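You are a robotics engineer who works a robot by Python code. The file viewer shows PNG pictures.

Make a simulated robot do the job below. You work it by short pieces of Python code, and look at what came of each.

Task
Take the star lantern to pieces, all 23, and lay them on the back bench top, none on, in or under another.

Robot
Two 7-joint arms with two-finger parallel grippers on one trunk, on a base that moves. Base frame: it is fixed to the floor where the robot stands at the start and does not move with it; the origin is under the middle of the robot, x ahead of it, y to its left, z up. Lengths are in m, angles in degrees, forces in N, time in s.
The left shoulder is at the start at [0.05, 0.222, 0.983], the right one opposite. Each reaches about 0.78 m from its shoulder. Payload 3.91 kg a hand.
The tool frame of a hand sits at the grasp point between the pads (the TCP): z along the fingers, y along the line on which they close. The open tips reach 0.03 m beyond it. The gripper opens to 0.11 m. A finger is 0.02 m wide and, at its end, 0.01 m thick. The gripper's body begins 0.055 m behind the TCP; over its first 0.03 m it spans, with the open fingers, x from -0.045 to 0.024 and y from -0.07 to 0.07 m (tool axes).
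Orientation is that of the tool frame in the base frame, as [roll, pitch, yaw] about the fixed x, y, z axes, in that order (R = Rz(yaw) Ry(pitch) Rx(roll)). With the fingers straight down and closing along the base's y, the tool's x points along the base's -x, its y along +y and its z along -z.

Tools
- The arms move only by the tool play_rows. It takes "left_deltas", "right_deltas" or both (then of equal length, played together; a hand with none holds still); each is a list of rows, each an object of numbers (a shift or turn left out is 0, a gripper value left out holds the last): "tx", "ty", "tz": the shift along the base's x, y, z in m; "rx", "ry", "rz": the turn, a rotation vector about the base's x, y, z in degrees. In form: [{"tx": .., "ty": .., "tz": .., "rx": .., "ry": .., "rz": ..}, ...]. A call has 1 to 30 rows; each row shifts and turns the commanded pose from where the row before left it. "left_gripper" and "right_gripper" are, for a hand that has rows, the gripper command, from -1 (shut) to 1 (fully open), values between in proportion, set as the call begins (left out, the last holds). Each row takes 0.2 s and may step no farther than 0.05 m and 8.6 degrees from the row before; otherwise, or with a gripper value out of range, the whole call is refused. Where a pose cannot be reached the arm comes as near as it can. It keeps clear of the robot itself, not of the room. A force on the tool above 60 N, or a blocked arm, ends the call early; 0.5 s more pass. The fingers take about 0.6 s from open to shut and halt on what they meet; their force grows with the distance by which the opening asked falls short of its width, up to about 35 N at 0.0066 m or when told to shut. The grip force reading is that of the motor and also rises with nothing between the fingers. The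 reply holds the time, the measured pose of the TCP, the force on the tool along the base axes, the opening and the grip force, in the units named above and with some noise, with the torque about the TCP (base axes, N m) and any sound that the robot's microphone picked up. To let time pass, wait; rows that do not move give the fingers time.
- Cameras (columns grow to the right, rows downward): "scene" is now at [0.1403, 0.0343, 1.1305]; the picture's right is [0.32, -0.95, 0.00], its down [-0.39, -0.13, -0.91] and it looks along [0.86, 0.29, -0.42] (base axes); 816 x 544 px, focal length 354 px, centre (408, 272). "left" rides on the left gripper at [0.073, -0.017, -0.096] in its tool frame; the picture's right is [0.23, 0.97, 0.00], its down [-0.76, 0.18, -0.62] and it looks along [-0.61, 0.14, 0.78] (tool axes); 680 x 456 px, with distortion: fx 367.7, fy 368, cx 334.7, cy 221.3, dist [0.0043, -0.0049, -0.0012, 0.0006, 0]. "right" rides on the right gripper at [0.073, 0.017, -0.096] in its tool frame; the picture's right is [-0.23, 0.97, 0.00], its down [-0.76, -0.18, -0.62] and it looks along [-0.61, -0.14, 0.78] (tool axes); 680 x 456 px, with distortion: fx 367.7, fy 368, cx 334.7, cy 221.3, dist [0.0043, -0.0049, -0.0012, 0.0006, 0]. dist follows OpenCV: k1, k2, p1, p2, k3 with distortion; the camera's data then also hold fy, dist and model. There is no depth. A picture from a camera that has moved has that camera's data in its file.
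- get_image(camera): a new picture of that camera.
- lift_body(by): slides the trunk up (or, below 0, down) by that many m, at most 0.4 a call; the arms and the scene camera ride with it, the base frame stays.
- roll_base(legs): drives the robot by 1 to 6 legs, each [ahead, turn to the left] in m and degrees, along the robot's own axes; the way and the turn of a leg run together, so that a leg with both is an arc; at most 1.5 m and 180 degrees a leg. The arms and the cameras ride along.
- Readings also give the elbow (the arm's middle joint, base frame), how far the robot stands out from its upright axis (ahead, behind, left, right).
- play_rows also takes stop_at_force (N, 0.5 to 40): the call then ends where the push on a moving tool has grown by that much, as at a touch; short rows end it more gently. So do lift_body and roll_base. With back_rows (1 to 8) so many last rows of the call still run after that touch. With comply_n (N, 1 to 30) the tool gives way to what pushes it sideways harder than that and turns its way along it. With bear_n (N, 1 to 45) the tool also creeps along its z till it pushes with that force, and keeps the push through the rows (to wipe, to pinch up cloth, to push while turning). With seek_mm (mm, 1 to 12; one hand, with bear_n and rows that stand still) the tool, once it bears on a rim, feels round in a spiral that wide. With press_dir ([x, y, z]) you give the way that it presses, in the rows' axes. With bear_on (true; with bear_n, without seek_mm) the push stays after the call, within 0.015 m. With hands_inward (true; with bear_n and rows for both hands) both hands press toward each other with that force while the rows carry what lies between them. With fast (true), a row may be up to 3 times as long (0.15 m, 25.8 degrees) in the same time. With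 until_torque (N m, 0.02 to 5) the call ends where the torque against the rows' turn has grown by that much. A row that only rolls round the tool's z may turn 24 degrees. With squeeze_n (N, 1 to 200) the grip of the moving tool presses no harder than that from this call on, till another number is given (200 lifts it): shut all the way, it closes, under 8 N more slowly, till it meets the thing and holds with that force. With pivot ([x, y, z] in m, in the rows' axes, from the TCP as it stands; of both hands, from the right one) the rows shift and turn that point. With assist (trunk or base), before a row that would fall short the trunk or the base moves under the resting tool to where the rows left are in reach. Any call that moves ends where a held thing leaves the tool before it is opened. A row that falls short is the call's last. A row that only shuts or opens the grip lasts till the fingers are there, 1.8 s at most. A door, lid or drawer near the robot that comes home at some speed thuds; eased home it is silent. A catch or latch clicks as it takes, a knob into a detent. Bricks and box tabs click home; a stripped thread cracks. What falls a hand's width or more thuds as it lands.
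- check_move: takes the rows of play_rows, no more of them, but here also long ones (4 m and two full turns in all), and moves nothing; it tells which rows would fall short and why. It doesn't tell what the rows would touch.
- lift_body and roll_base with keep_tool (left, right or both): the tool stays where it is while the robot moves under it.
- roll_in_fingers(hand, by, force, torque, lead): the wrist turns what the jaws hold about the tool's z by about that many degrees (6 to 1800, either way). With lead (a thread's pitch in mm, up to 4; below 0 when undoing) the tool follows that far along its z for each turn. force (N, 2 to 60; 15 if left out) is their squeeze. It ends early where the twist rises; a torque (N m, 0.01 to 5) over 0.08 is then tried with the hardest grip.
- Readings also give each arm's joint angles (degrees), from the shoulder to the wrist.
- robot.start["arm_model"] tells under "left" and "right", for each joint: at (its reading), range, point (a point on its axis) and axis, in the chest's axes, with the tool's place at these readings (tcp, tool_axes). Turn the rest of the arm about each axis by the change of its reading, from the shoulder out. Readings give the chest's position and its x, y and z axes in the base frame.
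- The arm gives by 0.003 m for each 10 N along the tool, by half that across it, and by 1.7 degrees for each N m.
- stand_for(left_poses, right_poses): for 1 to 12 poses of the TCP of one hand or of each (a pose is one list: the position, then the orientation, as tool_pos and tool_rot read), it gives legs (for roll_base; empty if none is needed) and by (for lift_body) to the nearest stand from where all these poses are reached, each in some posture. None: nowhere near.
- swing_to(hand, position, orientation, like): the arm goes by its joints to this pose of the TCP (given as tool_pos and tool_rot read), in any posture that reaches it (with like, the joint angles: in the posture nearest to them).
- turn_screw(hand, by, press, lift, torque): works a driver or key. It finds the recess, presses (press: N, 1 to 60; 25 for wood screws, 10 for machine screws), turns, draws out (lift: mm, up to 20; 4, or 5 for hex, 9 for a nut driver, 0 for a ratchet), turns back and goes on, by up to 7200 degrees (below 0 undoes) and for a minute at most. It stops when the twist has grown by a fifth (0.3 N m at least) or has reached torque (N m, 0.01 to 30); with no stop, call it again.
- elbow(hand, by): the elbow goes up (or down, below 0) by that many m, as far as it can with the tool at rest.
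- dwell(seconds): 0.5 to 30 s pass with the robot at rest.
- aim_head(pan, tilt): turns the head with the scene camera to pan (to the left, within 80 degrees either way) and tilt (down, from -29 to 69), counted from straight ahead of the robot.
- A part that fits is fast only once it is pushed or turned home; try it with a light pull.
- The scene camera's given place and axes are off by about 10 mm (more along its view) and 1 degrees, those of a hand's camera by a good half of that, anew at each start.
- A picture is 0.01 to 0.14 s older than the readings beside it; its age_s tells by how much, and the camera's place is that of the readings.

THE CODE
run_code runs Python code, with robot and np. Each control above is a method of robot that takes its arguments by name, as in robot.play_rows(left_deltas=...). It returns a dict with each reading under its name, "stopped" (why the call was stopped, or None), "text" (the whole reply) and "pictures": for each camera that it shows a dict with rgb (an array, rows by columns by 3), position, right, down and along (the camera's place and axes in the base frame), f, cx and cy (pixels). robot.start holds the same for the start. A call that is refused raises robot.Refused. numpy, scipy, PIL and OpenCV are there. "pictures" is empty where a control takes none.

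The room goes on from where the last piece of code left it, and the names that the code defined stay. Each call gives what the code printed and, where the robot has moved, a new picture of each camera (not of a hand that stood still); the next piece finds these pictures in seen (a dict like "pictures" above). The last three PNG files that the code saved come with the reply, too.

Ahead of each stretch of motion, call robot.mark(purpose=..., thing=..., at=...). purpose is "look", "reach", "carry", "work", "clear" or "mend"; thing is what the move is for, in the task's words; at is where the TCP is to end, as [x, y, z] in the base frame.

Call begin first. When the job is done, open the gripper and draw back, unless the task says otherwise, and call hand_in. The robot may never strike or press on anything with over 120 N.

Request:
begin()

```text
The code runs in /workdir/runs/start0.
clock: 0.0
left_tool_pos: [0.3417, 0.351, 1.1479]
left_tool_rot: [-179.8, 0.0, -180.0]
left_force: [-0.1, 0.3, -0.3]
left_moment: [0.0, -0.02, -0.03]
left_grip_width: 0.1101
left_gripper_force: 0.0
left_joint angles: [-6.1, 138.2, 32.1, 78.9, 137.7, -113.6, 16.5]
left_elbow: [0.0915, 0.4131, 1.2097]
right_tool_pos: [0.4657, -0.0241, 1.1022]
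right_tool_rot: [180.0, -0.1, -180.0]
right_force: [0.1, 0.1, -0.3]
right_moment: [0.01, 0.01, -0.01]
right_grip_width: 0.1101
right_gripper_force: 0.1
right_joint angles: [126.9, 1.6, -90.4, 45.9, -62.0, 115.2, -129.4]
right_elbow: [0.287, -0.212, 1.1603]
trunk travel left (down, up): [-0.225, 0.257]
robot x, y, heading: [0.0007, -0.0024, 0.2]
stands out: [0.513, 0.293, 0.484, 0.293]
chest position: [-0.0, -0.0001, 0.9826]
chest axes: [[1.0, 0.0, 0.0], [0.0, 1.0, 0.0], [0.0, 0.0, 1.0]]
head pan, tilt: [18.9, 24.6]
at 0 s; pictures: scene, right, left
```

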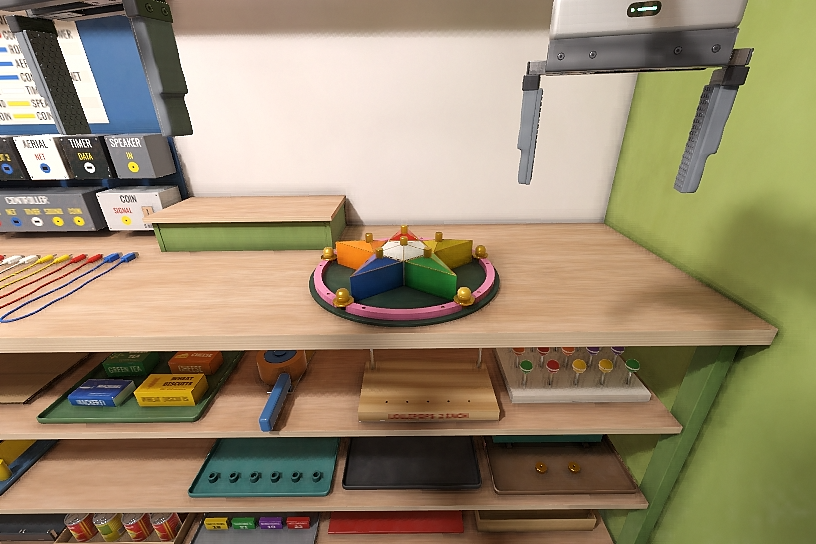

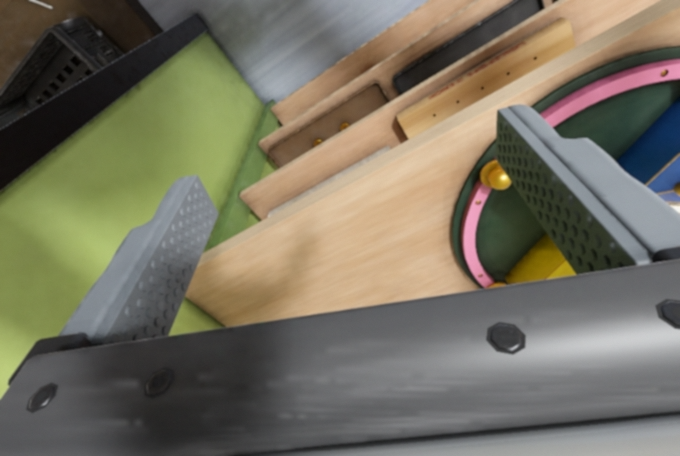

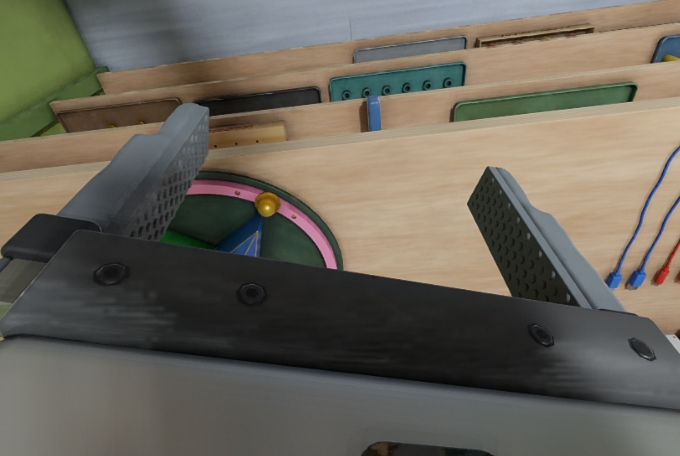

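```python
from PIL import Image
import cv2
print(robot.start.keys())
s=robot.start['pictures']
for k,v in s.items():
    print(k,{a:(b if a!='rgb' else b.shape) for a,b in v.items()})
def crop(p,box,sc,name):
    im=Image.fromarray(p['rgb']).crop(box)
    im=im.resize((int(im.width*sc),int(im.height*sc)),Image.LANCZOS); im.save(name)
crop(s['scene'],(290,200,520,340),6,'a.png')
print(robot.start['arm_model'])
print(robot.start['text'])
```

```text
dict_keys(['stopped', 'text', 'clock', 'left_tool_pos', 'left_tool_rot', 'left_force', 'left_moment', 'left_grip_width', 'left_gripper_force', 'left_joint angles', 'left_elbow', 'right_tool_pos', 'right_tool_rot', 'right_force', 'right_moment', 'right_grip_width', 'right_gripper_force', 'right_joint angles', 'right_elbow', 'trunk travel left (down, up)', 'robot x, y, heading', 'stands out', 'chest position', 'chest axes', 'head pan, tilt', 'pictures', 'arm_model'])
scene {'position': array([0.1403, 0.0343, 1.1305]), 'right': array([ 0.3239, -0.9461,  0.    ]), 'down': array([-0.3937, -0.1348, -0.9093]), 'along': array([ 0.8603,  0.2946, -0.4161]), 'f': 354.3, 'cx': 408.0, 'cy': 272.0, 'age_s': 0.035, 'rgb': (544, 816, 3)}
right {'position': array([ 0.3913, -0.0062,  1.1981]), 'right': array([ 2.263e-01,  9.741e-01, -2.000e-04]), 'down': array([ 0.7615, -0.1768,  0.6237]), 'along': array([ 0.6074, -0.1413, -0.7817]), 'f': 367.7, 'cx': 334.7, 'cy': 221.3, 'fy': 368.0, 'dist': array([ 0.0043, -0.0049, -0.0012,  0.0006,  0.    ]), 'model': 'radial', 'age_s': 0.045, 'rgb': (456, 680, 3)}
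left {'position': array([0.2693, 0.3352, 1.2447]), 'right': array([-2.254e-01,  9.742e-01, -4.000e-04]), 'down': array([0.7632, 0.1768, 0.6215]), 'along': array([ 0.6055,  0.1398, -0.7834]), 'f': 367.7, 'cx': 334.7, 'cy': 221.3, 'fy': 368.0, 'dist': array([ 0.0043, -0.0049, -0.0012,  0.0006,  0.    ]), 'model': 'radial', 'age_s': 0.033, 'rgb': (456, 680, 3)}
{'left': {'at': [-6.1, 138.21, 32.14, 78.89, 137.69, -113.62, 16.54], 'range': [[-66.0, 170.0], [-23.0, 147.0], [-147.0, 147.0], [2.0, 144.0], [-164.0, 164.0], [-115.0, 115.0], [-172.0, 172.0]], 'point': [[0.05, 0.1578, 0.0], [0.05, 0.2222, 0.0], [0.0571, 0.2817, 0.0662], [0.0912, 0.4126, 0.2259], [0.1703, 0.4032, 0.2763], [0.3423, 0.3521, 0.3547], [0.3423, 0.3521, 0.2997]], 'axis': [[0.0, -1.0, 0.0], [0.9943, 0.0, -0.1063], [-0.0793, -0.6664, -0.7413], [0.469, 0.6313, -0.6176], [-0.8784, 0.2608, -0.4004], [-0.2851, -0.9585, 0.0012], [0.0007, 0.001, 1.0]], 'slides': [False, False, False, False, False, False, False], 'tcp': [0.3422, 0.3519, 0.1647], 'tool_axes': [[-1.0, 0.0004, 0.0007], [0.0004, 1.0, -0.001], [-0.0007, -0.001, -1.0]]}, 'right': {'at': [126.92, 1.57, -90.41, 45.93, -62.05, 115.16, -129.41], 'range': [[-66.0, 170.0], [-23.0, 147.0], [-147.0, 147.0], [2.0, 144.0], [-164.0, 164.0], [-115.0, 115.0], [-172.0, 172.0]], 'point': [[0.05, -0.1578, 0.0], [0.05, -0.2222, 0.0], [0.1213, -0.2247, 0.0536], [0.2883, -0.2104, 0.1789], [0.3524, -0.1602, 0.2266], [0.4649, -0.0233, 0.3099], [0.4649, -0.0233, 0.2549]], 'axis': [[0.0, -1.0, 0.0], [0.6008, 0.0, -0.7994], [0.7991, -0.0273, 0.6005], [-0.6006, 0.0071, 0.7995], [0.5746, 0.6993, 0.4254], [-0.7727, 0.6348, 0.0002], [0.0, 0.0003, -1.0]], 'slides': [False, False, False, False, False, False, False], 'tcp': [0.4649, -0.0232, 0.1199], 'tool_axes': [[-1.0, 0.0, 0.0], [0.0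, 1.0, 0.0003], [0.0, 0.0003, -1.0]]}}
clock: 0.0
left_tool_pos: [0.3417, 0.351, 1.1479]
left_tool_rot: [-179.8, 0.0, -180.0]
left_force: [-0.1, 0.3, -0.3]
left_moment: [0.0, -0.02, -0.03]
left_grip_width: 0.1101
left_gripper_force: 0.0
left_joint angles: [-6.1, 138.2, 32.1, 78.9, 137.7, -113.6, 16.5]
left_elbow: [0.0915, 0.4131, 1.2097]
right_tool_pos: [0.4657, -0.0241, 1.1022]
right_tool_rot: [180.0, -0.1, -180.0]
right_force: [0.1, 0.1, -0.3]
right_moment: [0.01, 0.01, -0.01]
right_grip_width: 0.1101
right_gripper_force: 0.1
right_joint angles: [126.9, 1.6, -90.4, 45.9, -62.0, 115.2, -129.4]
right_elbow: [0.287, -0.212, 1.1603]
trunk travel left (down, up): [-0.225, 0.257]
robot x, y, heading: [0.0007, -0.0024, 0.2]
stands out: [0.513, 0.293, 0.484, 0.293]
chest position: [-0.0, -0.0001, 0.9826]
chest axes: [[1.0, 0.0, 0.0], [0.0, 1.0, 0.0], [0.0, 0.0, 1.0]]
head pan, tilt: [18.9, 24.6]
at 0 s; pictures: a.png
```

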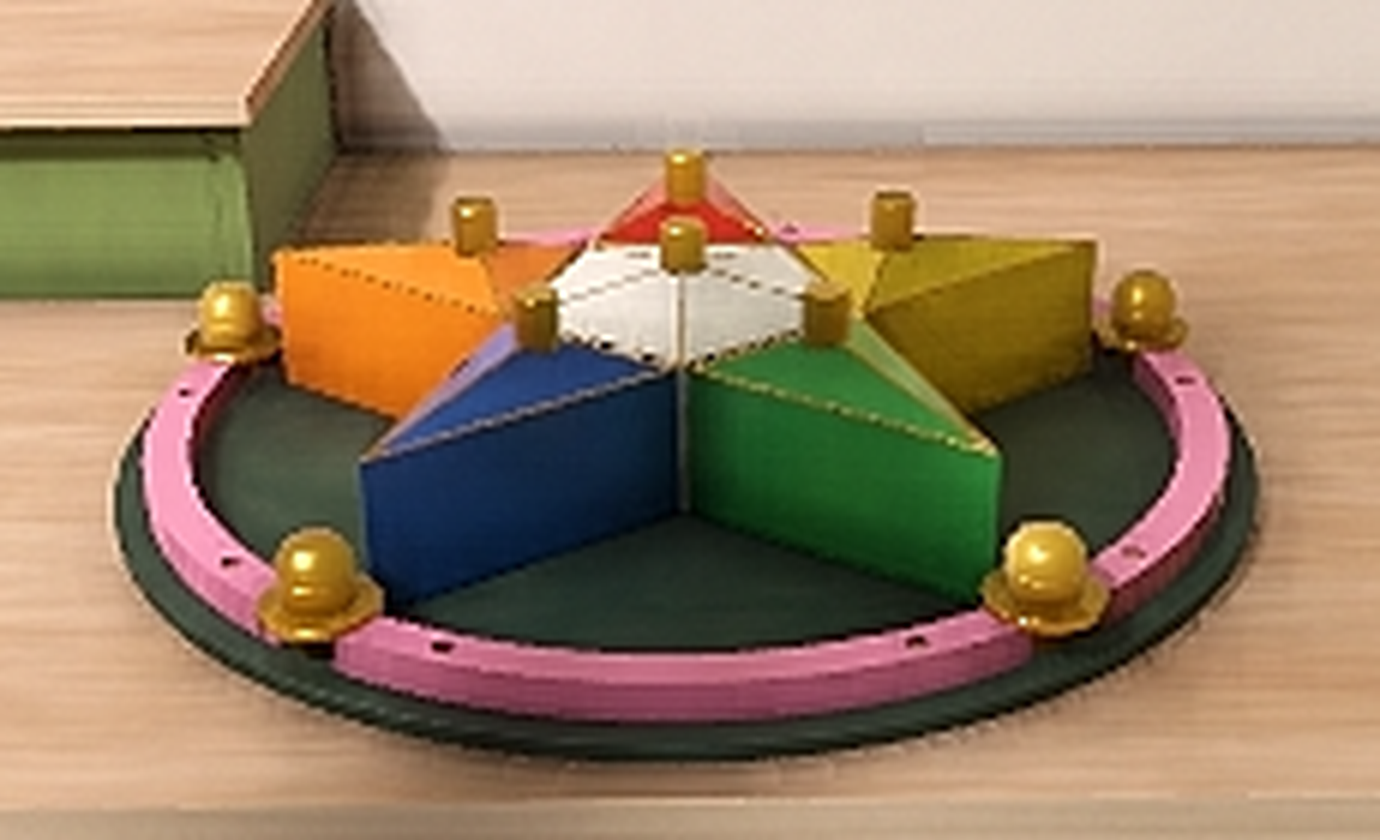

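```python
robot.mark(purpose="look", thing="back bench top", at=[0.4657,-0.0241,1.1022])
P={}
P['s0']=s['scene']
r=robot.aim_head(pan=78,tilt=22)
print(r['text'])
p=robot.get_image(camera='scene')['pictures']['scene']; P['L']=p
Image.fromarray(p['rgb']).resize((1632,1088),Image.LANCZOS).save('L.png')
```

```text
clock: 1.7
left_tool_pos: [0.3417, 0.351, 1.1479]
left_tool_rot: [-179.8, 0.0, -180.0]
left_force: [-0.5, 0.1, -0.2]
left_moment: [0.0, 0.0, 0.01]
left_grip_width: 0.1101
left_gripper_force: 0.0
left_joint angles: [-6.1, 138.2, 32.1, 78.9, 137.7, -113.6, 16.5]
left_elbow: [0.0915, 0.4131, 1.2097]
right_tool_pos: [0.4657, -0.0241, 1.1022]
right_tool_rot: [180.0, -0.1, -180.0]
right_force: [0.8, 0.5, 0.9]
right_moment: [-0.02, 0.0, -0.01]
right_grip_width: 0.1101
right_gripper_force: 0.1
right_joint angles: [126.9, 1.6, -90.4, 45.9, -62.0, 115.2, -129.4]
right_elbow: [0.287, -0.212, 1.1603]
trunk travel left (down, up): [-0.225, 0.257]
robot x, y, heading: [0.0007, -0.0024, 0.2]
stands out: [0.513, 0.293, 0.484, 0.293]
chest position: [-0.0, -0.0001, 0.9826]
chest axes: [[1.0, 0.0, 0.0], [0.0, 1.0, 0.0], [0.0, 0.0, 1.0]]
head pan, tilt: [78.0, 21.9]
at 2 s; pictures: scene, L.png
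```

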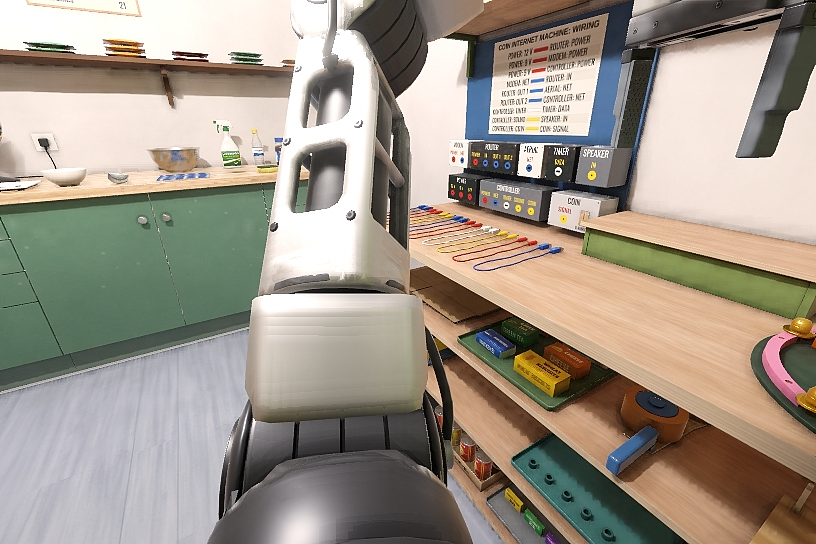

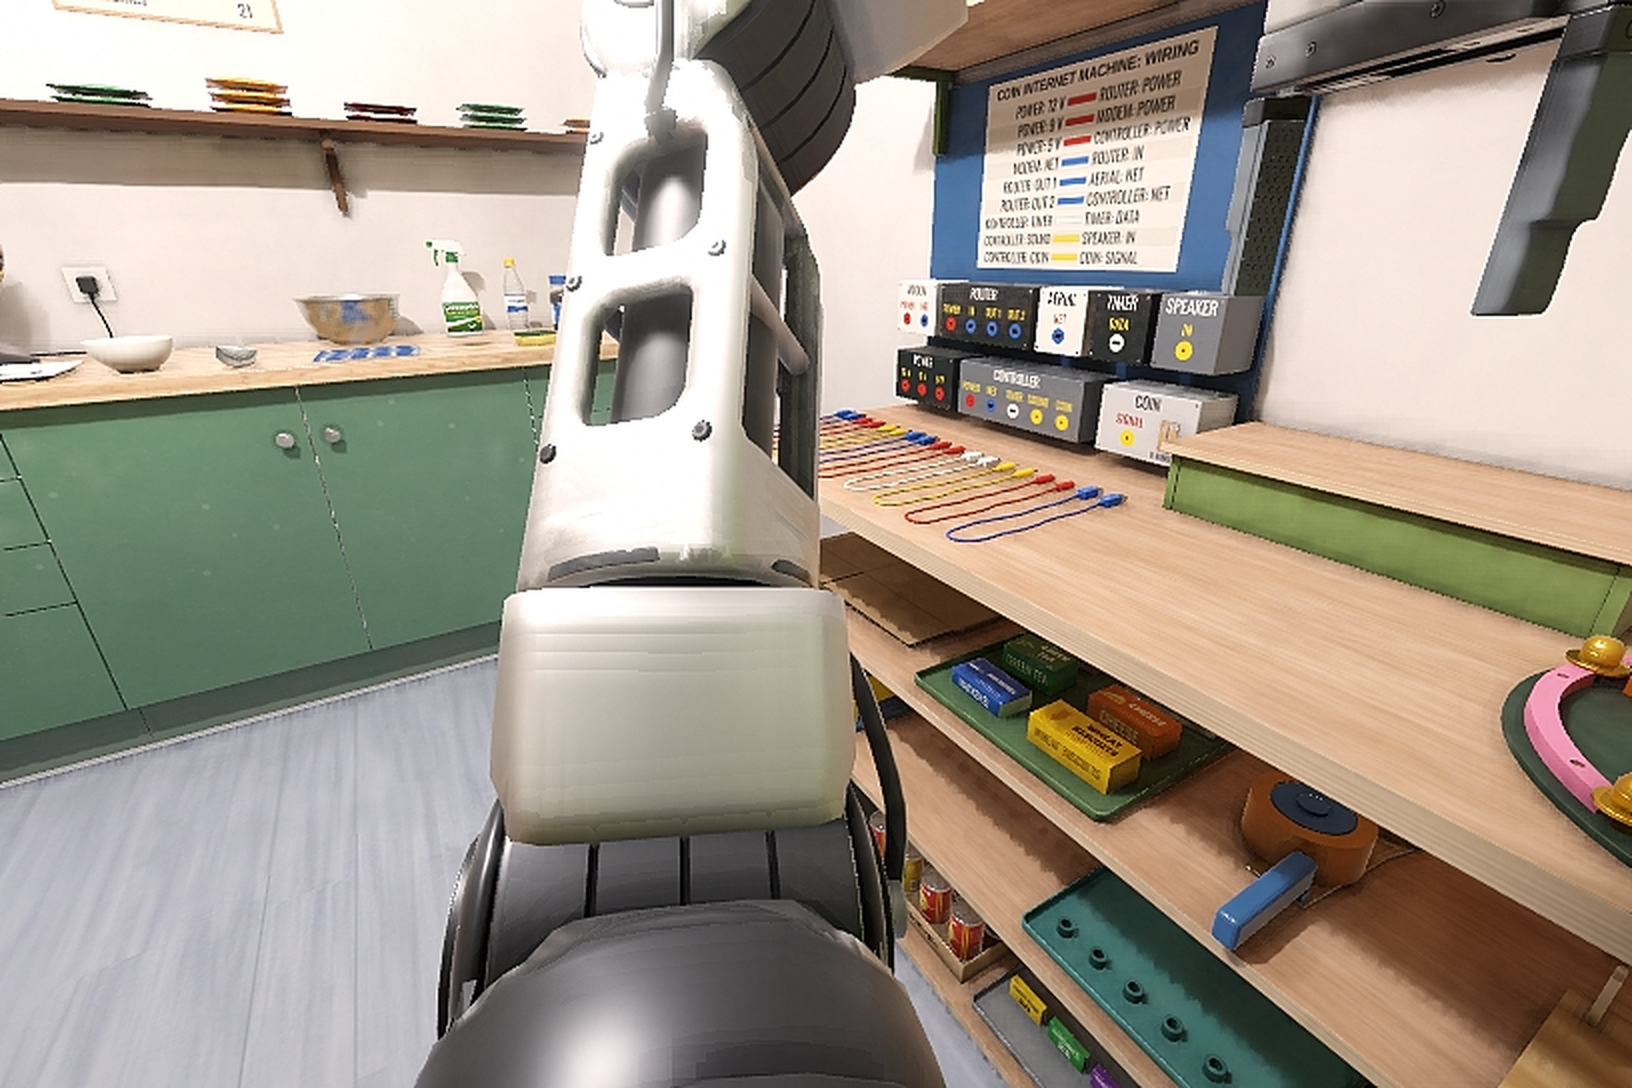

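```python
r=robot.aim_head(pan=-78,tilt=22)
p=robot.get_image(camera='scene')['pictures']['scene']; P['R']=p
Image.fromarray(p['rgb']).resize((1632,1088),Image.LANCZOS).save('R.png')
```

```text
at 5 s; pictures: scene, R.png
```

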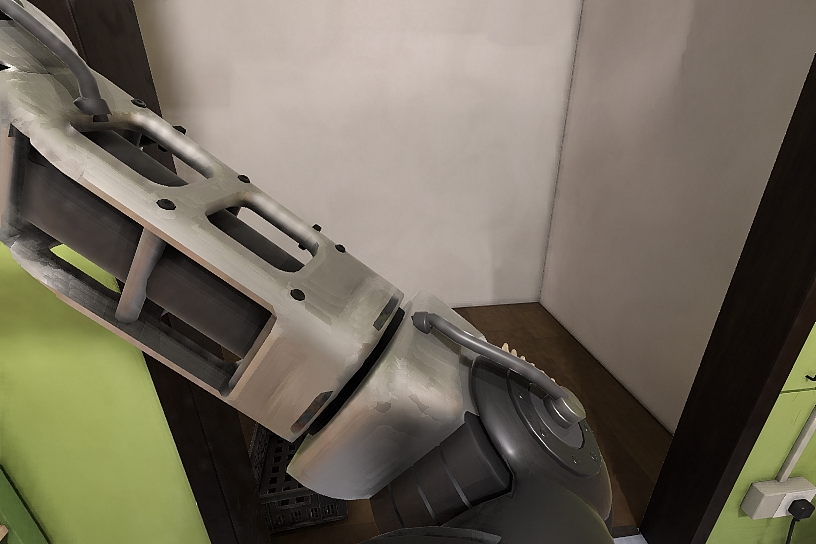

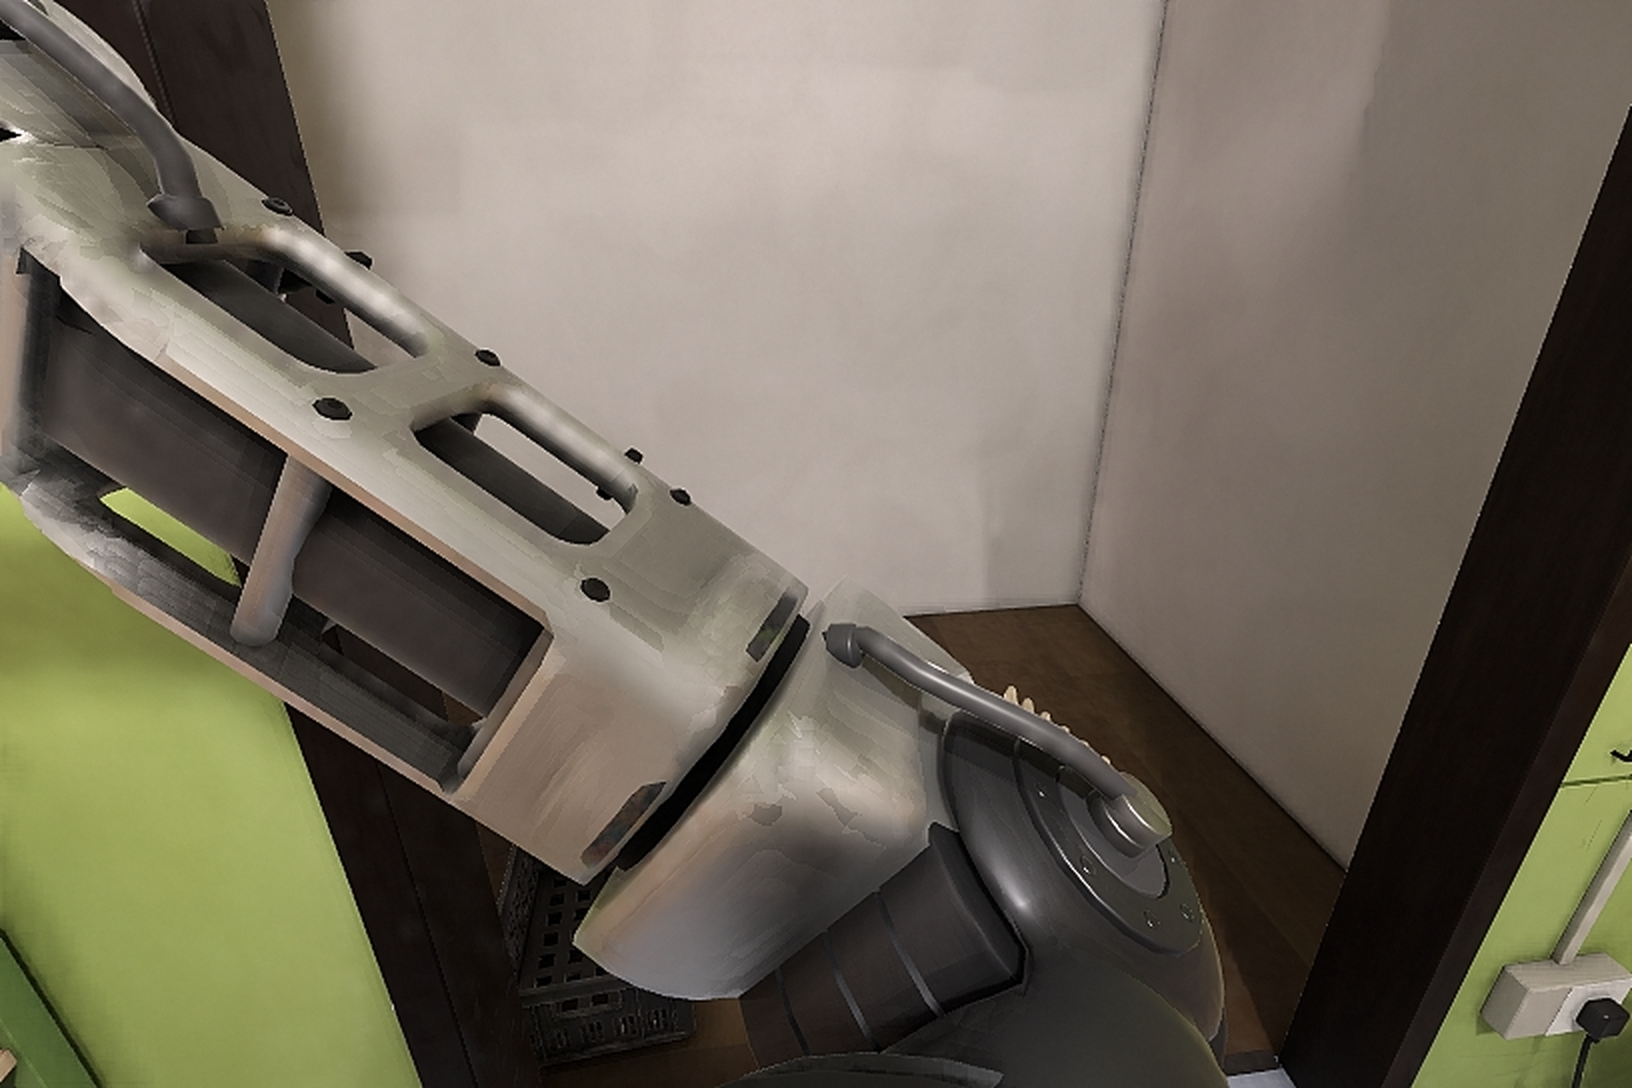

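```python
r=robot.aim_head(pan=18.9,tilt=34)
def ray(p,u,v):
    if 'dist' in p and p.get('dist') is not None:
        K=np.array([[p['f'],0,p['cx']],[0,p.get('fy',p['f']),p['cy']],[0,0,1.]])
        x,y=cv2.undistortPoints(np.array([[[u,v]]],float),K,np.array(p['dist']))[0,0]
    else:
        x=(u-p['cx'])/p['f']; y=(v-p['cy'])/p['f']
    d=np.array(p['along'])+x*np.array(p['right'])+y*np.array(p['down'])
    return np.array(p['position']),d/np.linalg.norm(d)
def onz(p,u,v,z):
    o,d=ray(p,u,v); return o+d*(z-o[2])/d[2]
def proj(p,X):
    X=np.atleast_2d(X)-np.array(p['position'])
    c=np.stack([X@p['right'],X@p['down'],X@p['along']],1)
    if 'dist' in p and p.get('dist') is not None:
        K=np.array([[p['f'],0,p['cx']],[0,p.get('fy',p['f']),p['cy']],[0,0,1.]])
        return cv2.projectPoints(c,np.zeros(3),np.zeros(3),K,np.array(p['dist']))[0][:,0]
    return np.stack([p['cx']+p['f']*c[:,0]/c[:,2],p['cy']+p['f']*c[:,1]/c[:,2]],1)
def tri(obs):
    A=np.zeros((3,3));b=np.zeros(3)
    for p,u,v in obs:
        o,d=ray(p,u,v);M=np.eye(3)-np.outer(d,d);A+=M;b+=M@o
    X=np.linalg.solve(A,b)
    return X,[np.round(proj(p,X)[0]-[u,v],1) for p,u,v in obs]
print(tri([(s['scene'],342.5,295),(s['left'],266,204)]))
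print(tri([(s['scene'],464.5,294),(s['right'],495,176)]))
p=robot.get_image(camera='scene')['pictures']['scene']; P['s1']=p
crop(p,(290,130,520,290),6,'a.png')
crop(s['left'],(150,140,400,300),5,'b.png')
crop(s['right'],(430,30,680,310),4,'c.png')
```

```text
(array([0.57627002, 0.30418604, 0.8527213 ]), [array([-5.4,  4.7]), array([-6. ,  6.1])])
(array([0.6224744 , 0.10825128, 0.87393923]), [array([-0.3, -0.2]), array([-0.5, -0. ])])
at 7 s; pictures: scene, a.png, b.png, c.png
```

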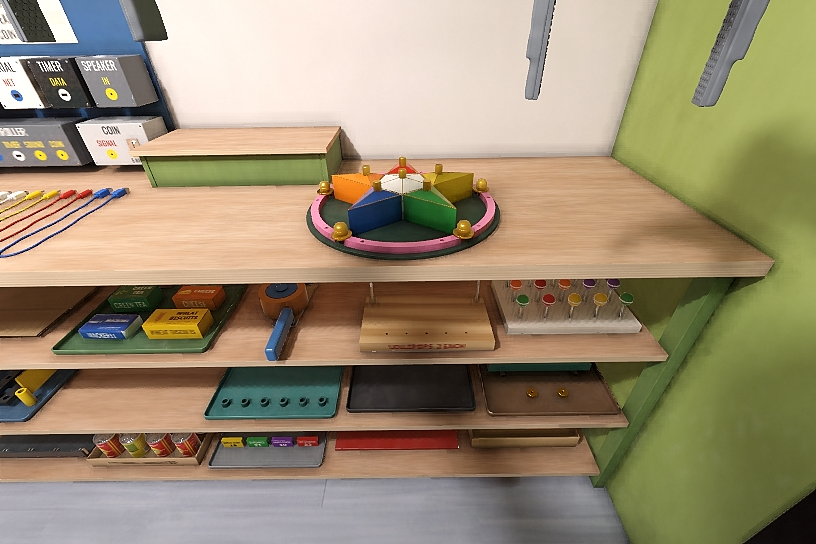

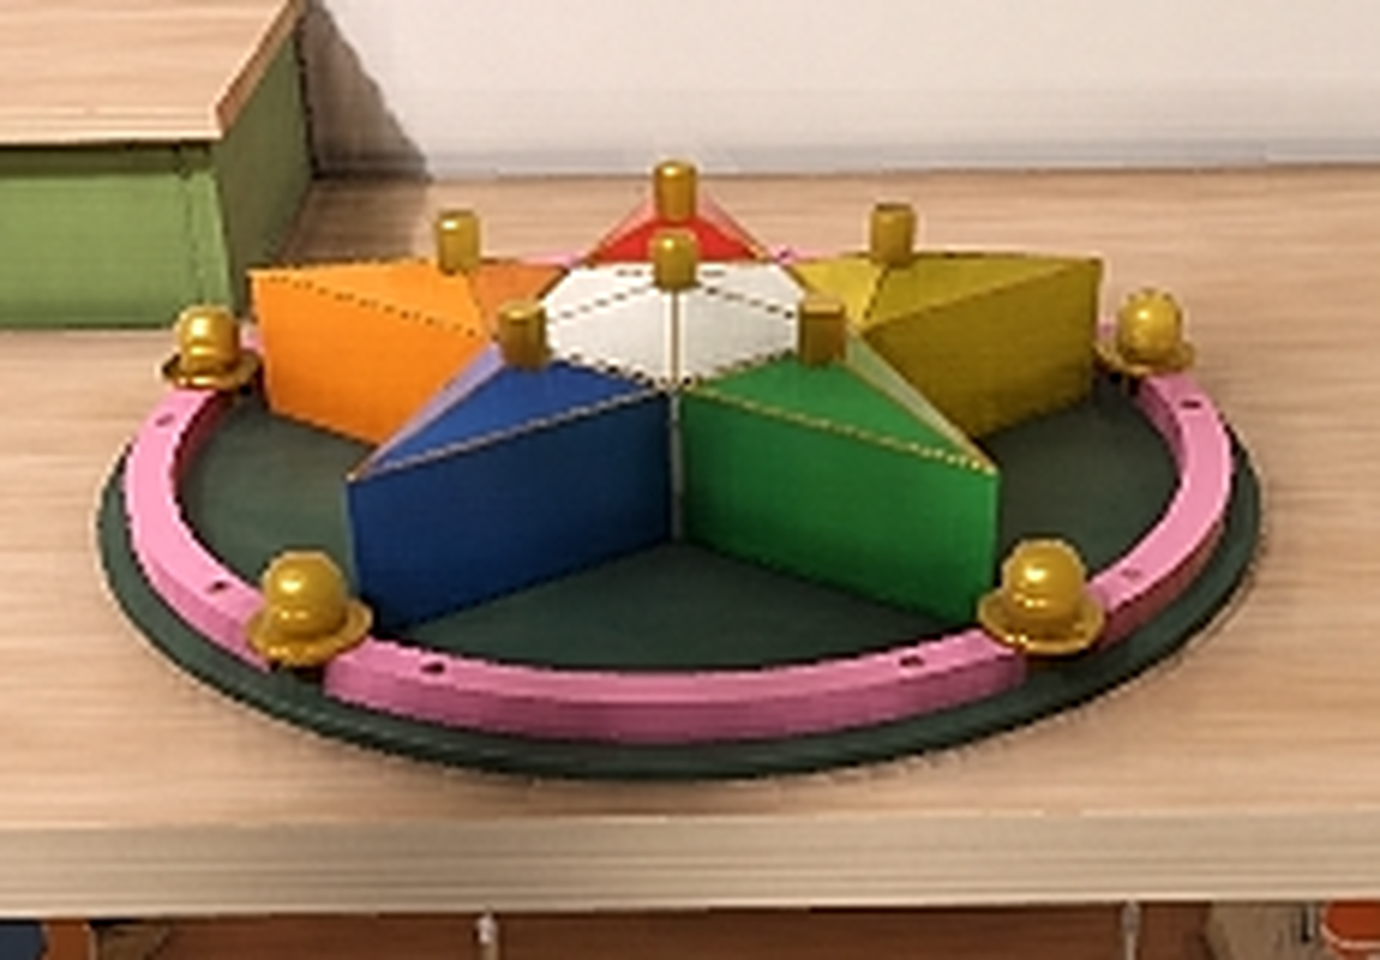

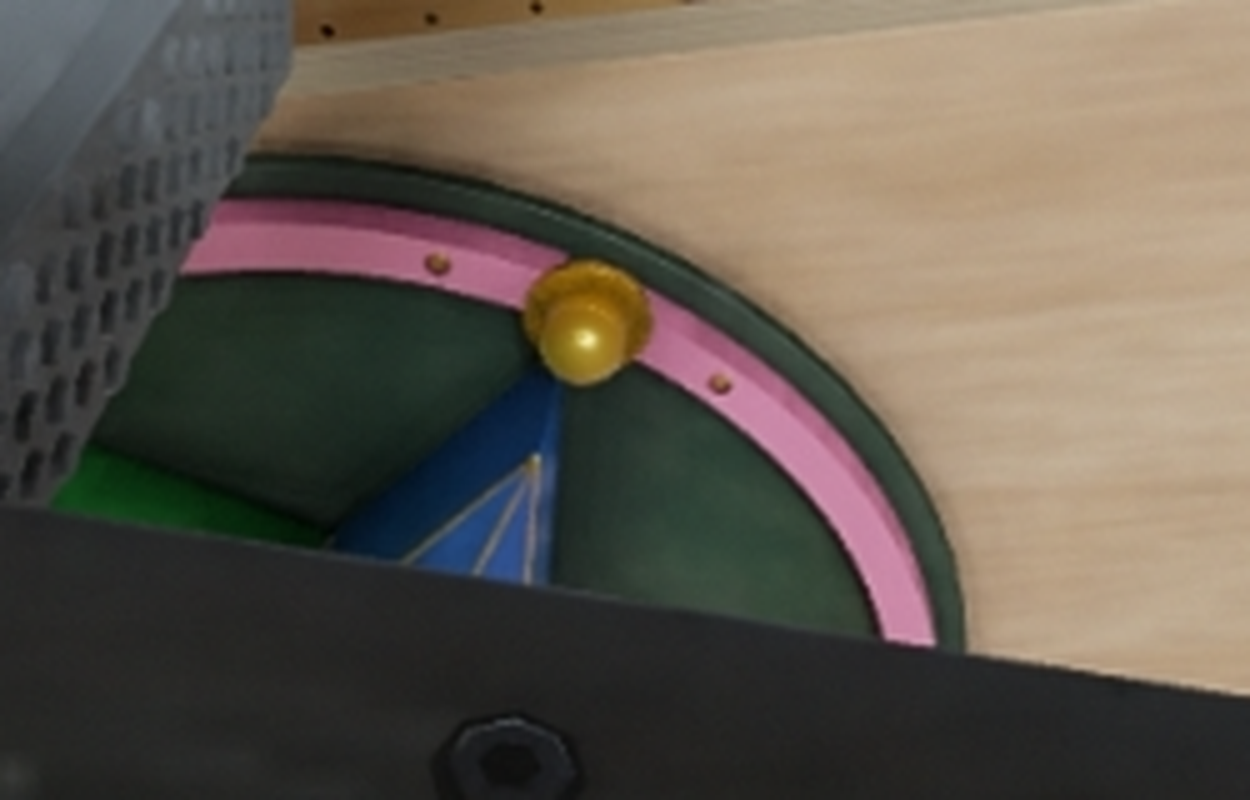

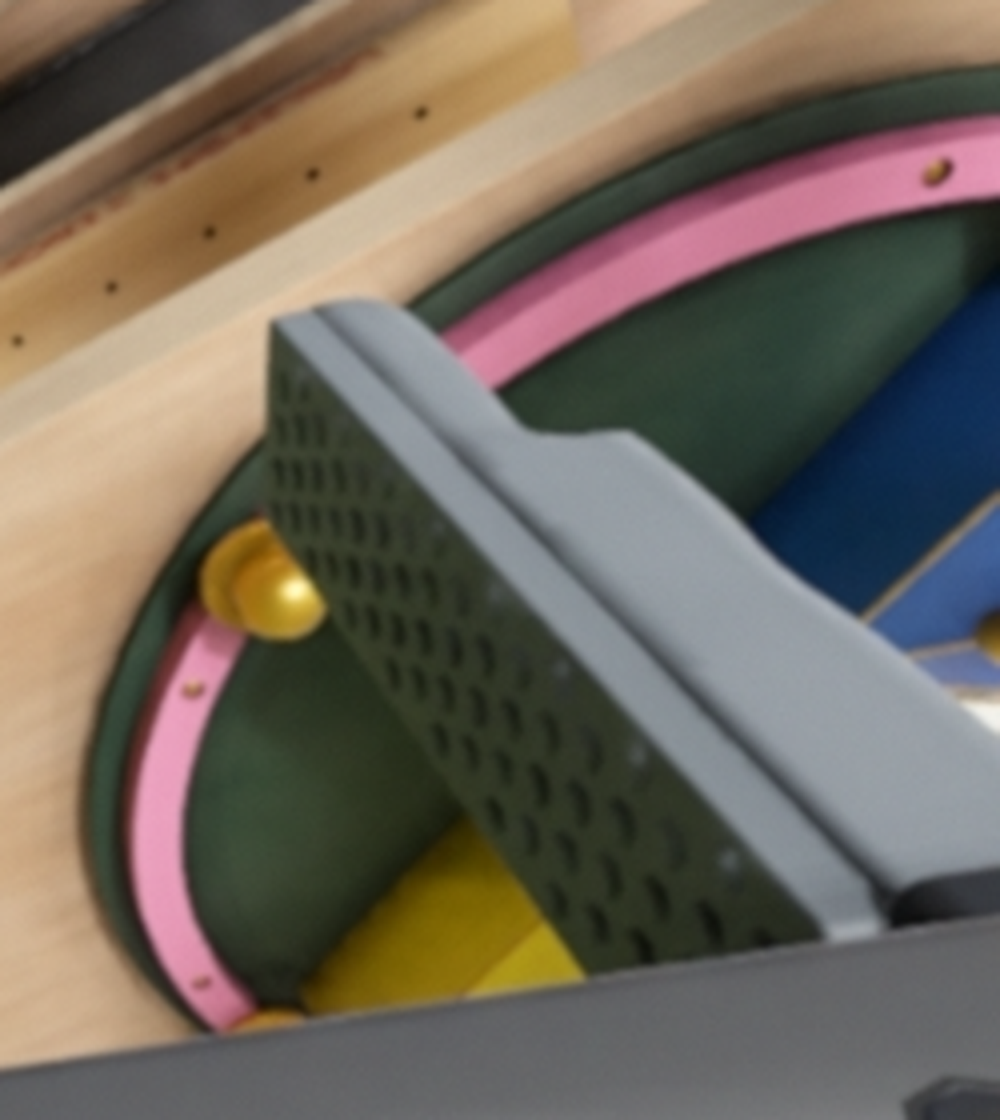

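```python
np.set_printoptions(precision=4,suppress=True)
s1=P['s1']; s0=P['s0']
# bench right-front corner
print(tri([(s1,775,260),(s['right'],193,268)]))
for z in (0.83,0.84,0.85):
    print('z',z)
    for n,(u,v) in dict(fl=(0,267),fr=(775,260),br=(612,156),bl=(345,159),ris_r=(330,184),ris_l=(152,186),boardL=(306,216),boardR=(501,216),boardF=(404,259),cab=(128,192),cab2=(40,255)).items():
        X=onz(s1,u,v,z); a=np.radians(18.9)
        print(n,X, np.round([X[0]*np.cos(a)+X[1]*np.sin(a),-X[0]*np.sin(a)+X[1]*np.cos(a)],3))
crop(s1,(0,100,408,300),4,'a.png')
crop(s1,(408,100,816,300),4,'b.png')
```

```text
(array([ 0.6946, -0.2939,  0.8507]), [array([-19.1,  -0.9]), array([-14.9,   1.5])])
z 0.83
fl [0.3548 0.739  0.83  ] [0.575 0.584]
fr [ 0.7449 -0.3458  0.83  ] [ 0.593 -0.568]
br [ 1.2701 -0.1841  0.83  ] [ 1.142 -0.586]
bl [1.0034 0.5099 0.83  ] [1.115 0.157]
ris_r [0.8179 0.4525 0.83  ] [0.92  0.163]
ris_l [0.6776 0.8247 0.83  ] [0.908 0.561]
boardL [0.6518 0.4106 0.83  ] [0.75  0.177]
boardR [0.7698 0.0642 0.83  ] [ 0.749 -0.189]
boardF [0.5667 0.1858 0.83  ] [ 0.596 -0.008]
cab [0.6335 0.8414 0.83  ] [0.872 0.591]
cab2 [0.3964 0.7222 0.83  ] [0.609 0.555]
z 0.84
fl [0.3471 0.7141 0.84  ] [0.56  0.563]
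fr [ 0.7234 -0.3325  0.84  ] [ 0.577 -0.549]
br [ 1.2302 -0.1764  0.84  ] [ 1.107 -0.565]
bl [0.9729 0.4931 0.84  ] [1.08  0.151]
ris_r [0.7938 0.4377 0.84  ] [0.893 0.157]
ris_l [0.6585 0.7968 0.84  ] [0.881 0.541]
boardL [0.6336 0.3972 0.84  ] [0.728 0.171]
boardR [0.7474 0.0631 0.84  ] [ 0.728 -0.182]
boardF [0.5516 0.1804 0.84  ] [ 0.58  -0.008]
cab [0.6159 0.8129 0.84  ] [0.846 0.57 ]
cab2 [0.3872 0.6978 0.84  ] [0.592 0.535]
z 0.85
fl [0.3393 0.6892 0.85  ] [0.544 0.542]
fr [ 0.7019 -0.3192  0.85  ] [ 0.561 -0.529]
br [ 1.1902 -0.1688  0.85  ] [ 1.071 -0.545]
bl [0.9423 0.4763 0.85  ] [1.046 0.145]
ris_r [0.7698 0.4229 0.85  ] [0.865 0.151]
ris_l [0.6394 0.7688 0.85  ] [0.854 0.52 ]
boardL [0.6154 0.3839 0.85  ] [0.707 0.164]
boardR [0.7251 0.062  0.85  ] [ 0.706 -0.176]
boardF [0.5364 0.175  0.85  ] [ 0.564 -0.008]
cab [0.5984 0.7844 0.85  ] [0.82  0.548]
cab2 [0.378  0.6735 0.85  ] [0.576 0.515]
at 7 s; pictures: a.png, b.png
```

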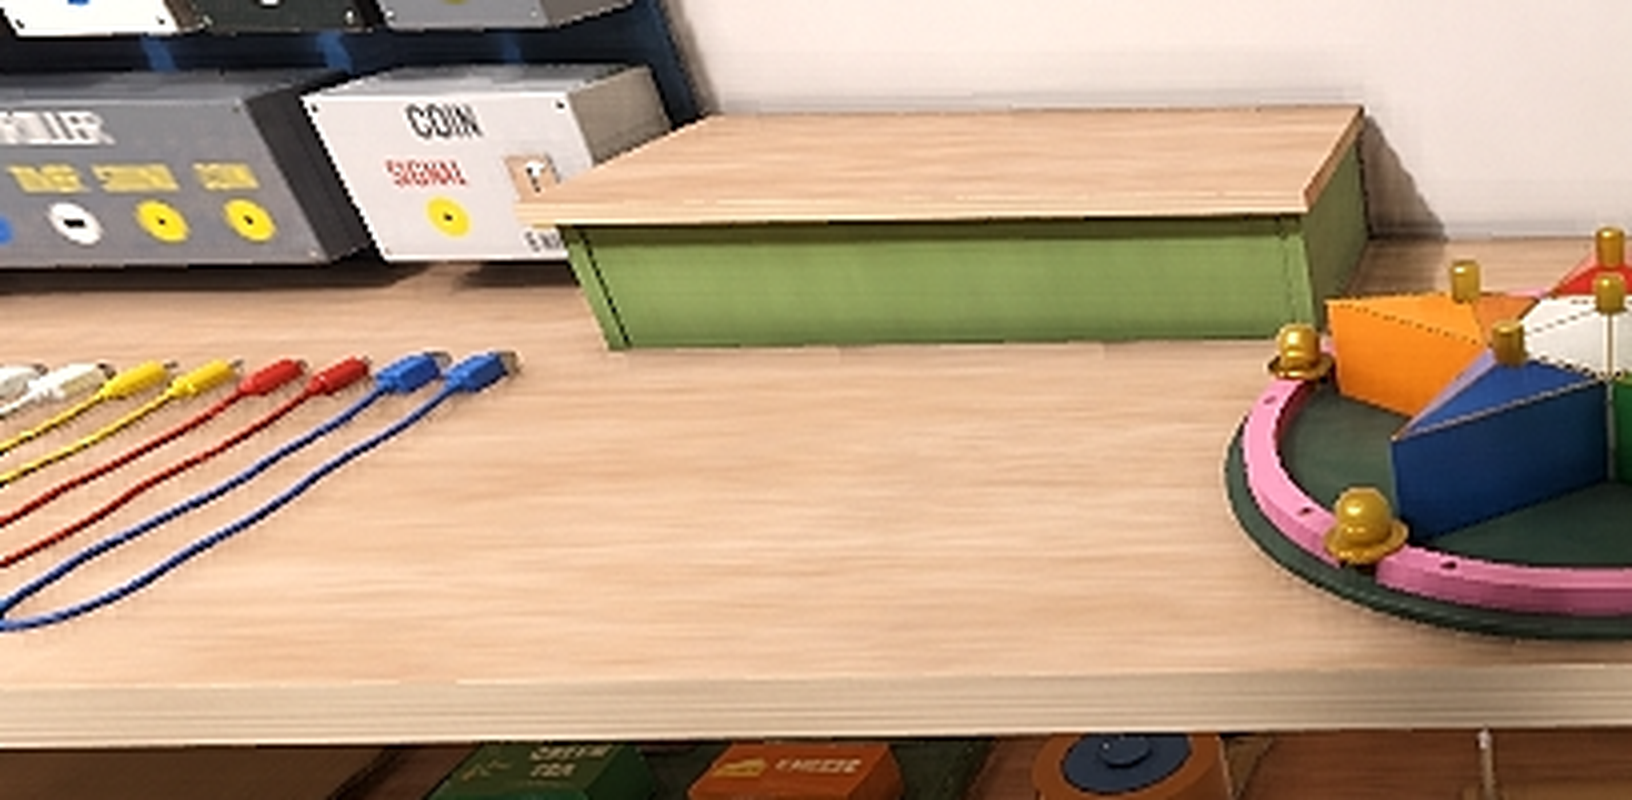

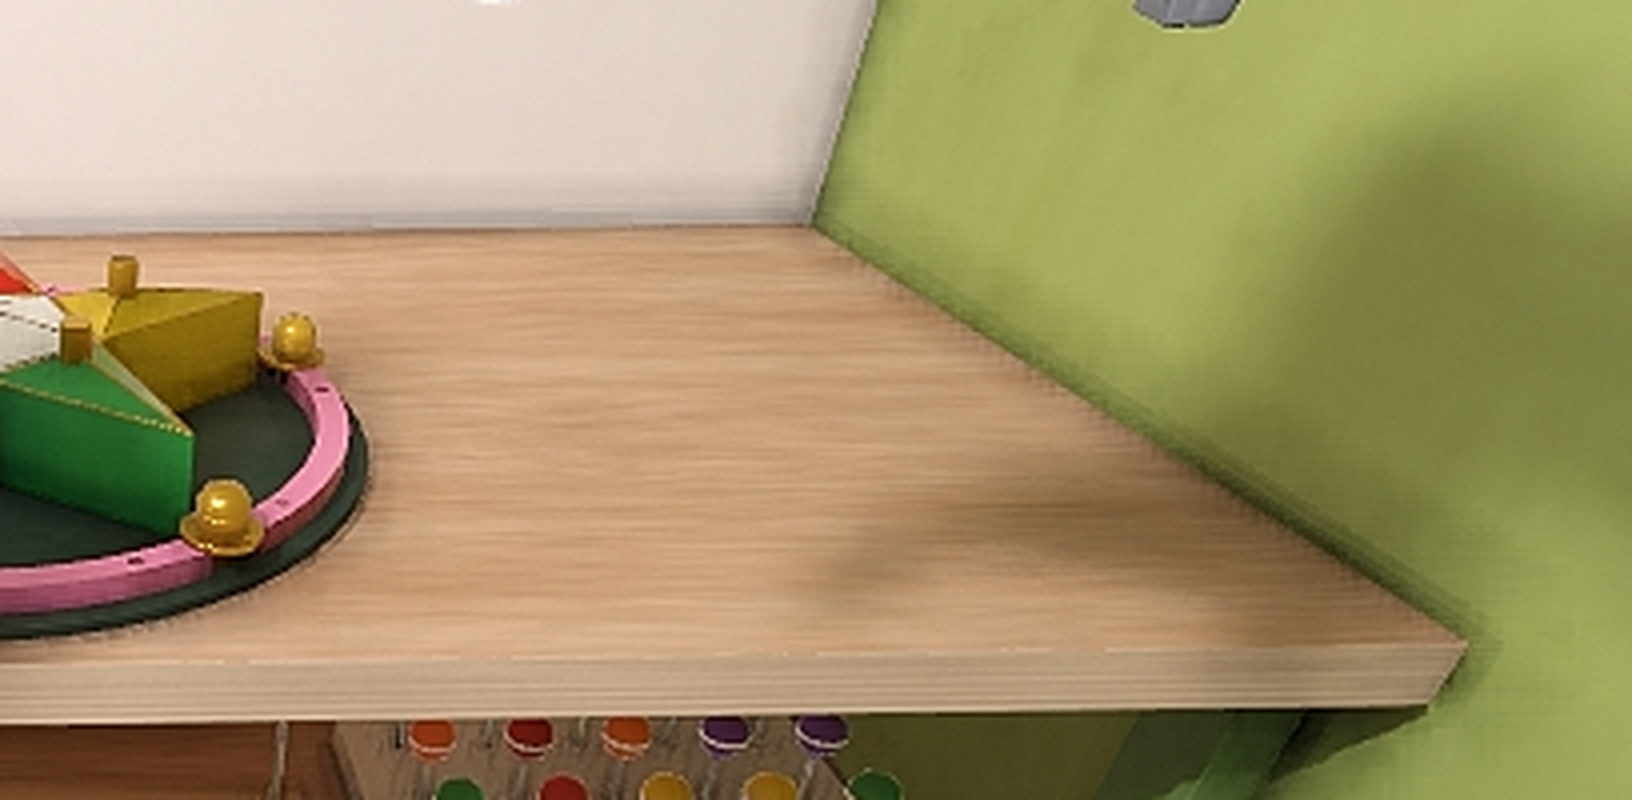

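```python
A=np.radians(19.8)
W=np.array([np.cos(A),np.sin(A),0]);U=np.array([-np.sin(A),np.cos(A),0]);Z=np.array([0,0,1.])
def wuz(X): return np.array([X@W,X@U,X[2]])
def onplane(p,u,v,n,c):
    o,d=ray(p,u,v); return o+d*(c-o@n)/(d@n)
print(wuz(onz(s1,775,260,0.84)),wuz(onz(s1,612,156,0.84)))
for uu in(-0.53,-0.55):
  for px in [(667,356),(626,423),(598,472),(594,487),(605,487)]:
    print(px,wuz(onplane(s1,*px,U,uu)))
print('floor',wuz(onz(s1,594,487,0)),wuz(onz(s1,605,487,0)),wuz(onz(s1,628,540,0)))
L=P['L']
print('upper shelf back',wuz(onplane(L,477,35,W,1.09)),wuz(onplane(L,595,0,W,1.09)))
R=P['R']
print('door', wuz(onplane(R,140,345,U,-0.57)),wuz(onplane(R,208,540,U,-0.57)),wuz(onz(R,640,533,0)))
for n in ('right','left'):
    print(n,wuz(np.array(robot.start[n+'_tool_pos'])))
```

```text
[ 0.568  -0.5579  0.84  ] [ 1.0977 -0.5827  0.84  ]
(667, 356) [ 0.6133 -0.53    0.5909]
(626, 423) [ 0.6173 -0.53    0.3635]
(598, 472) [ 0.6163 -0.53    0.1446]
(594, 487) [ 0.6042 -0.53    0.0895]
(605, 487) [ 0.5781 -0.53    0.1458]
(667, 356) [ 0.6317 -0.55    0.5706]
(626, 423) [ 0.6359 -0.55    0.3344]
(598, 472) [ 0.6349 -0.55    0.1069]
(594, 487) [ 0.6223 -0.55    0.0497]
(605, 487) [ 0.5952 -0.55    0.1082]
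floor [ 0.6448 -0.575   0.    ] [ 0.6443 -0.6075  0.    ] [ 0.5119 -0.6051  0.    ]
upper shelf back [1.09   1.2151 1.4486] [1.09   0.767  1.4454]
door [ 0.3245 -0.57    0.8658] [ 0.3197 -0.57    0.4573] [-0.7691 -0.7154  0.    ]
right [ 0.43   -0.1804  1.1022]
left [0.4404 0.2145 1.1479]
at 7 s; pictures: none, as the robot has not moved
```

```python
robot.mark(purpose="look", thing="star lantern", at=[0.4657,-0.0241,1.1022])
r=robot.aim_head(pan=0,tilt=50)
p=robot.get_image(camera='scene')['pictures']['scene']; P['s2']=p
print(p['position'])
```

```text
[ 0.1267 -0.0001  1.087 ]
at 8 s; pictures: scene
```

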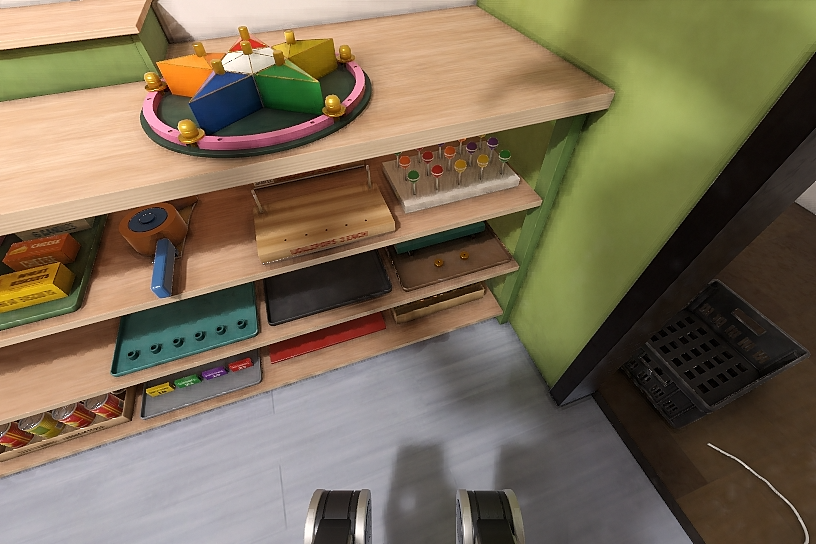

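```python
s2=P['s2']
print('leg',wuz(onz(s2,503,322,0)), 'edge',wuz(onz(s2,613,92,0.84)),wuz(onz(s2,0,214,0.84)))
LOG=[]
def snap(tag,cams=('scene','left','right')):
    out={}
    for c in cams:
        r=robot.get_image(camera=c); p=r['pictures'][c]; p=dict(p); p['cam']=c; p['tag']=tag
        p['rd']={k:v for k,v in r.items() if k not in('pictures','text')}
        P[tag+'_'+c]=p; out[c]=p
    return out
def show(r):
    for k in ('stopped','clock','left_tool_pos','left_tool_rot','left_force','left_grip_width','right_tool_pos','right_tool_rot','right_force','right_grip_width','left_elbow','right_elbow','left_joint angles','right_joint angles','robot x, y, heading','chest position','stands out'):
        print(k,r.get(k))
robot.mark(purpose="reach", thing="star lantern", at=[0.71,0.23,1.10])
r=robot.lift_body(by=0.16,keep_tool='both'); show(r)
o=snap('a')
print(o['scene']['rd'].keys())
```

```text
leg [ 0.6406 -0.5927  0.    ] edge [ 0.5532 -0.5447  0.84  ] [0.5348 0.2641 0.84  ]
stopped None
clock 10.8
left_tool_pos [0.3417, 0.3524, 1.1475]
left_tool_rot [-179.8, -0.1, -180.0]
left_force [-0.5, 0.6, 0.5]
left_grip_width 0.1101
right_tool_pos [0.4642, -0.0232, 1.1012]
right_tool_rot [180.0, -0.1, -180.0]
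right_force [0.5, -0.1, 0.1]
right_grip_width 0.1101
left_elbow [0.0789, 0.4709, 1.3057]
right_elbow [0.3201, -0.2694, 1.2587]
left_joint angles [-4.3, 122.2, 22.1, 108.7, 125.8, -93.8, 27.5]
right_joint angles [113.6, 13.3, -95.8, 76.9, -67.6, 95.0, -116.5]
robot x, y, heading [0.0007, -0.0024, 0.2]
chest position [0.0002, -0.0003, 1.1425]
stands out [0.51, 0.293, 0.544, 0.334]
dict_keys(['stopped', 'taken'])
at 11 s; pictures: scene
```

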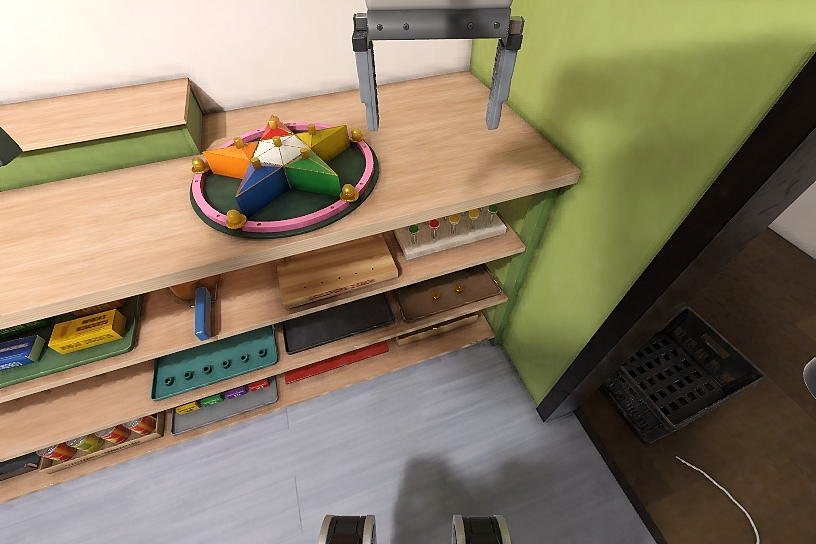

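```python
a=P['a_scene']
crop(a,(170,95,400,255),6,'a.png')
for nm,obs in dict(corner=[(s2,613,92),(a,580.5,171),(s1,775,260),(s0,778,328)],back=[(s2,478,4),(a,470,71),(s1,612,156),(s0,606,223)],sh1=[(s2,541,200),(a,525,246),(s1,667,356),(s0,682,427)],sh3=[(s2,502,311),(a,493,335),(s1,598,472)],
   studFL=[(s2,187,128),(a,234,217),(s1,340,229),(s0,342,295)],studFR=[(s2,333,102),(a,349,190.5),(s1,464,228),(s0,464.5,294)]).items():
    X,e=tri(obs); print(nm,wuz(X),e)
```

```text
corner [ 0.5921 -0.5903  0.8221] [array([ 1.4, -2.6]), array([-0.9, -1.1]), array([0.3, 1.4]), array([-0.3,  2.6])]
back [ 1.0898 -0.5812  0.8397] [array([ 0.1, -2.2]), array([-0.4, -0.7]), array([0.9, 0.9]), array([-0.7,  1.4])]
sh1 [ 0.6585 -0.5821  0.5392] [array([-0. , -0.8]), array([-0.6, -0.8]), array([1.1, 0.6]), array([0. , 1.8])]
sh3 [ 0.6542 -0.579   0.0586] [array([-1. , -0.1]), array([-0.5, -0.6]), array([1.9, 1.6])]
studFL [0.6417 0.0808 0.8557] [array([-2.4, -5.1]), array([-2.8, -1.1]), array([1.7, 1.6]), array([1. , 4.1])]
studFR [ 0.6521 -0.1174  0.8518] [array([-0.9, -2.7]), array([-2.4, -1.2]), array([1.6, 0.8]), array([1. , 3.2])]
at 11 s; pictures: a.png
```

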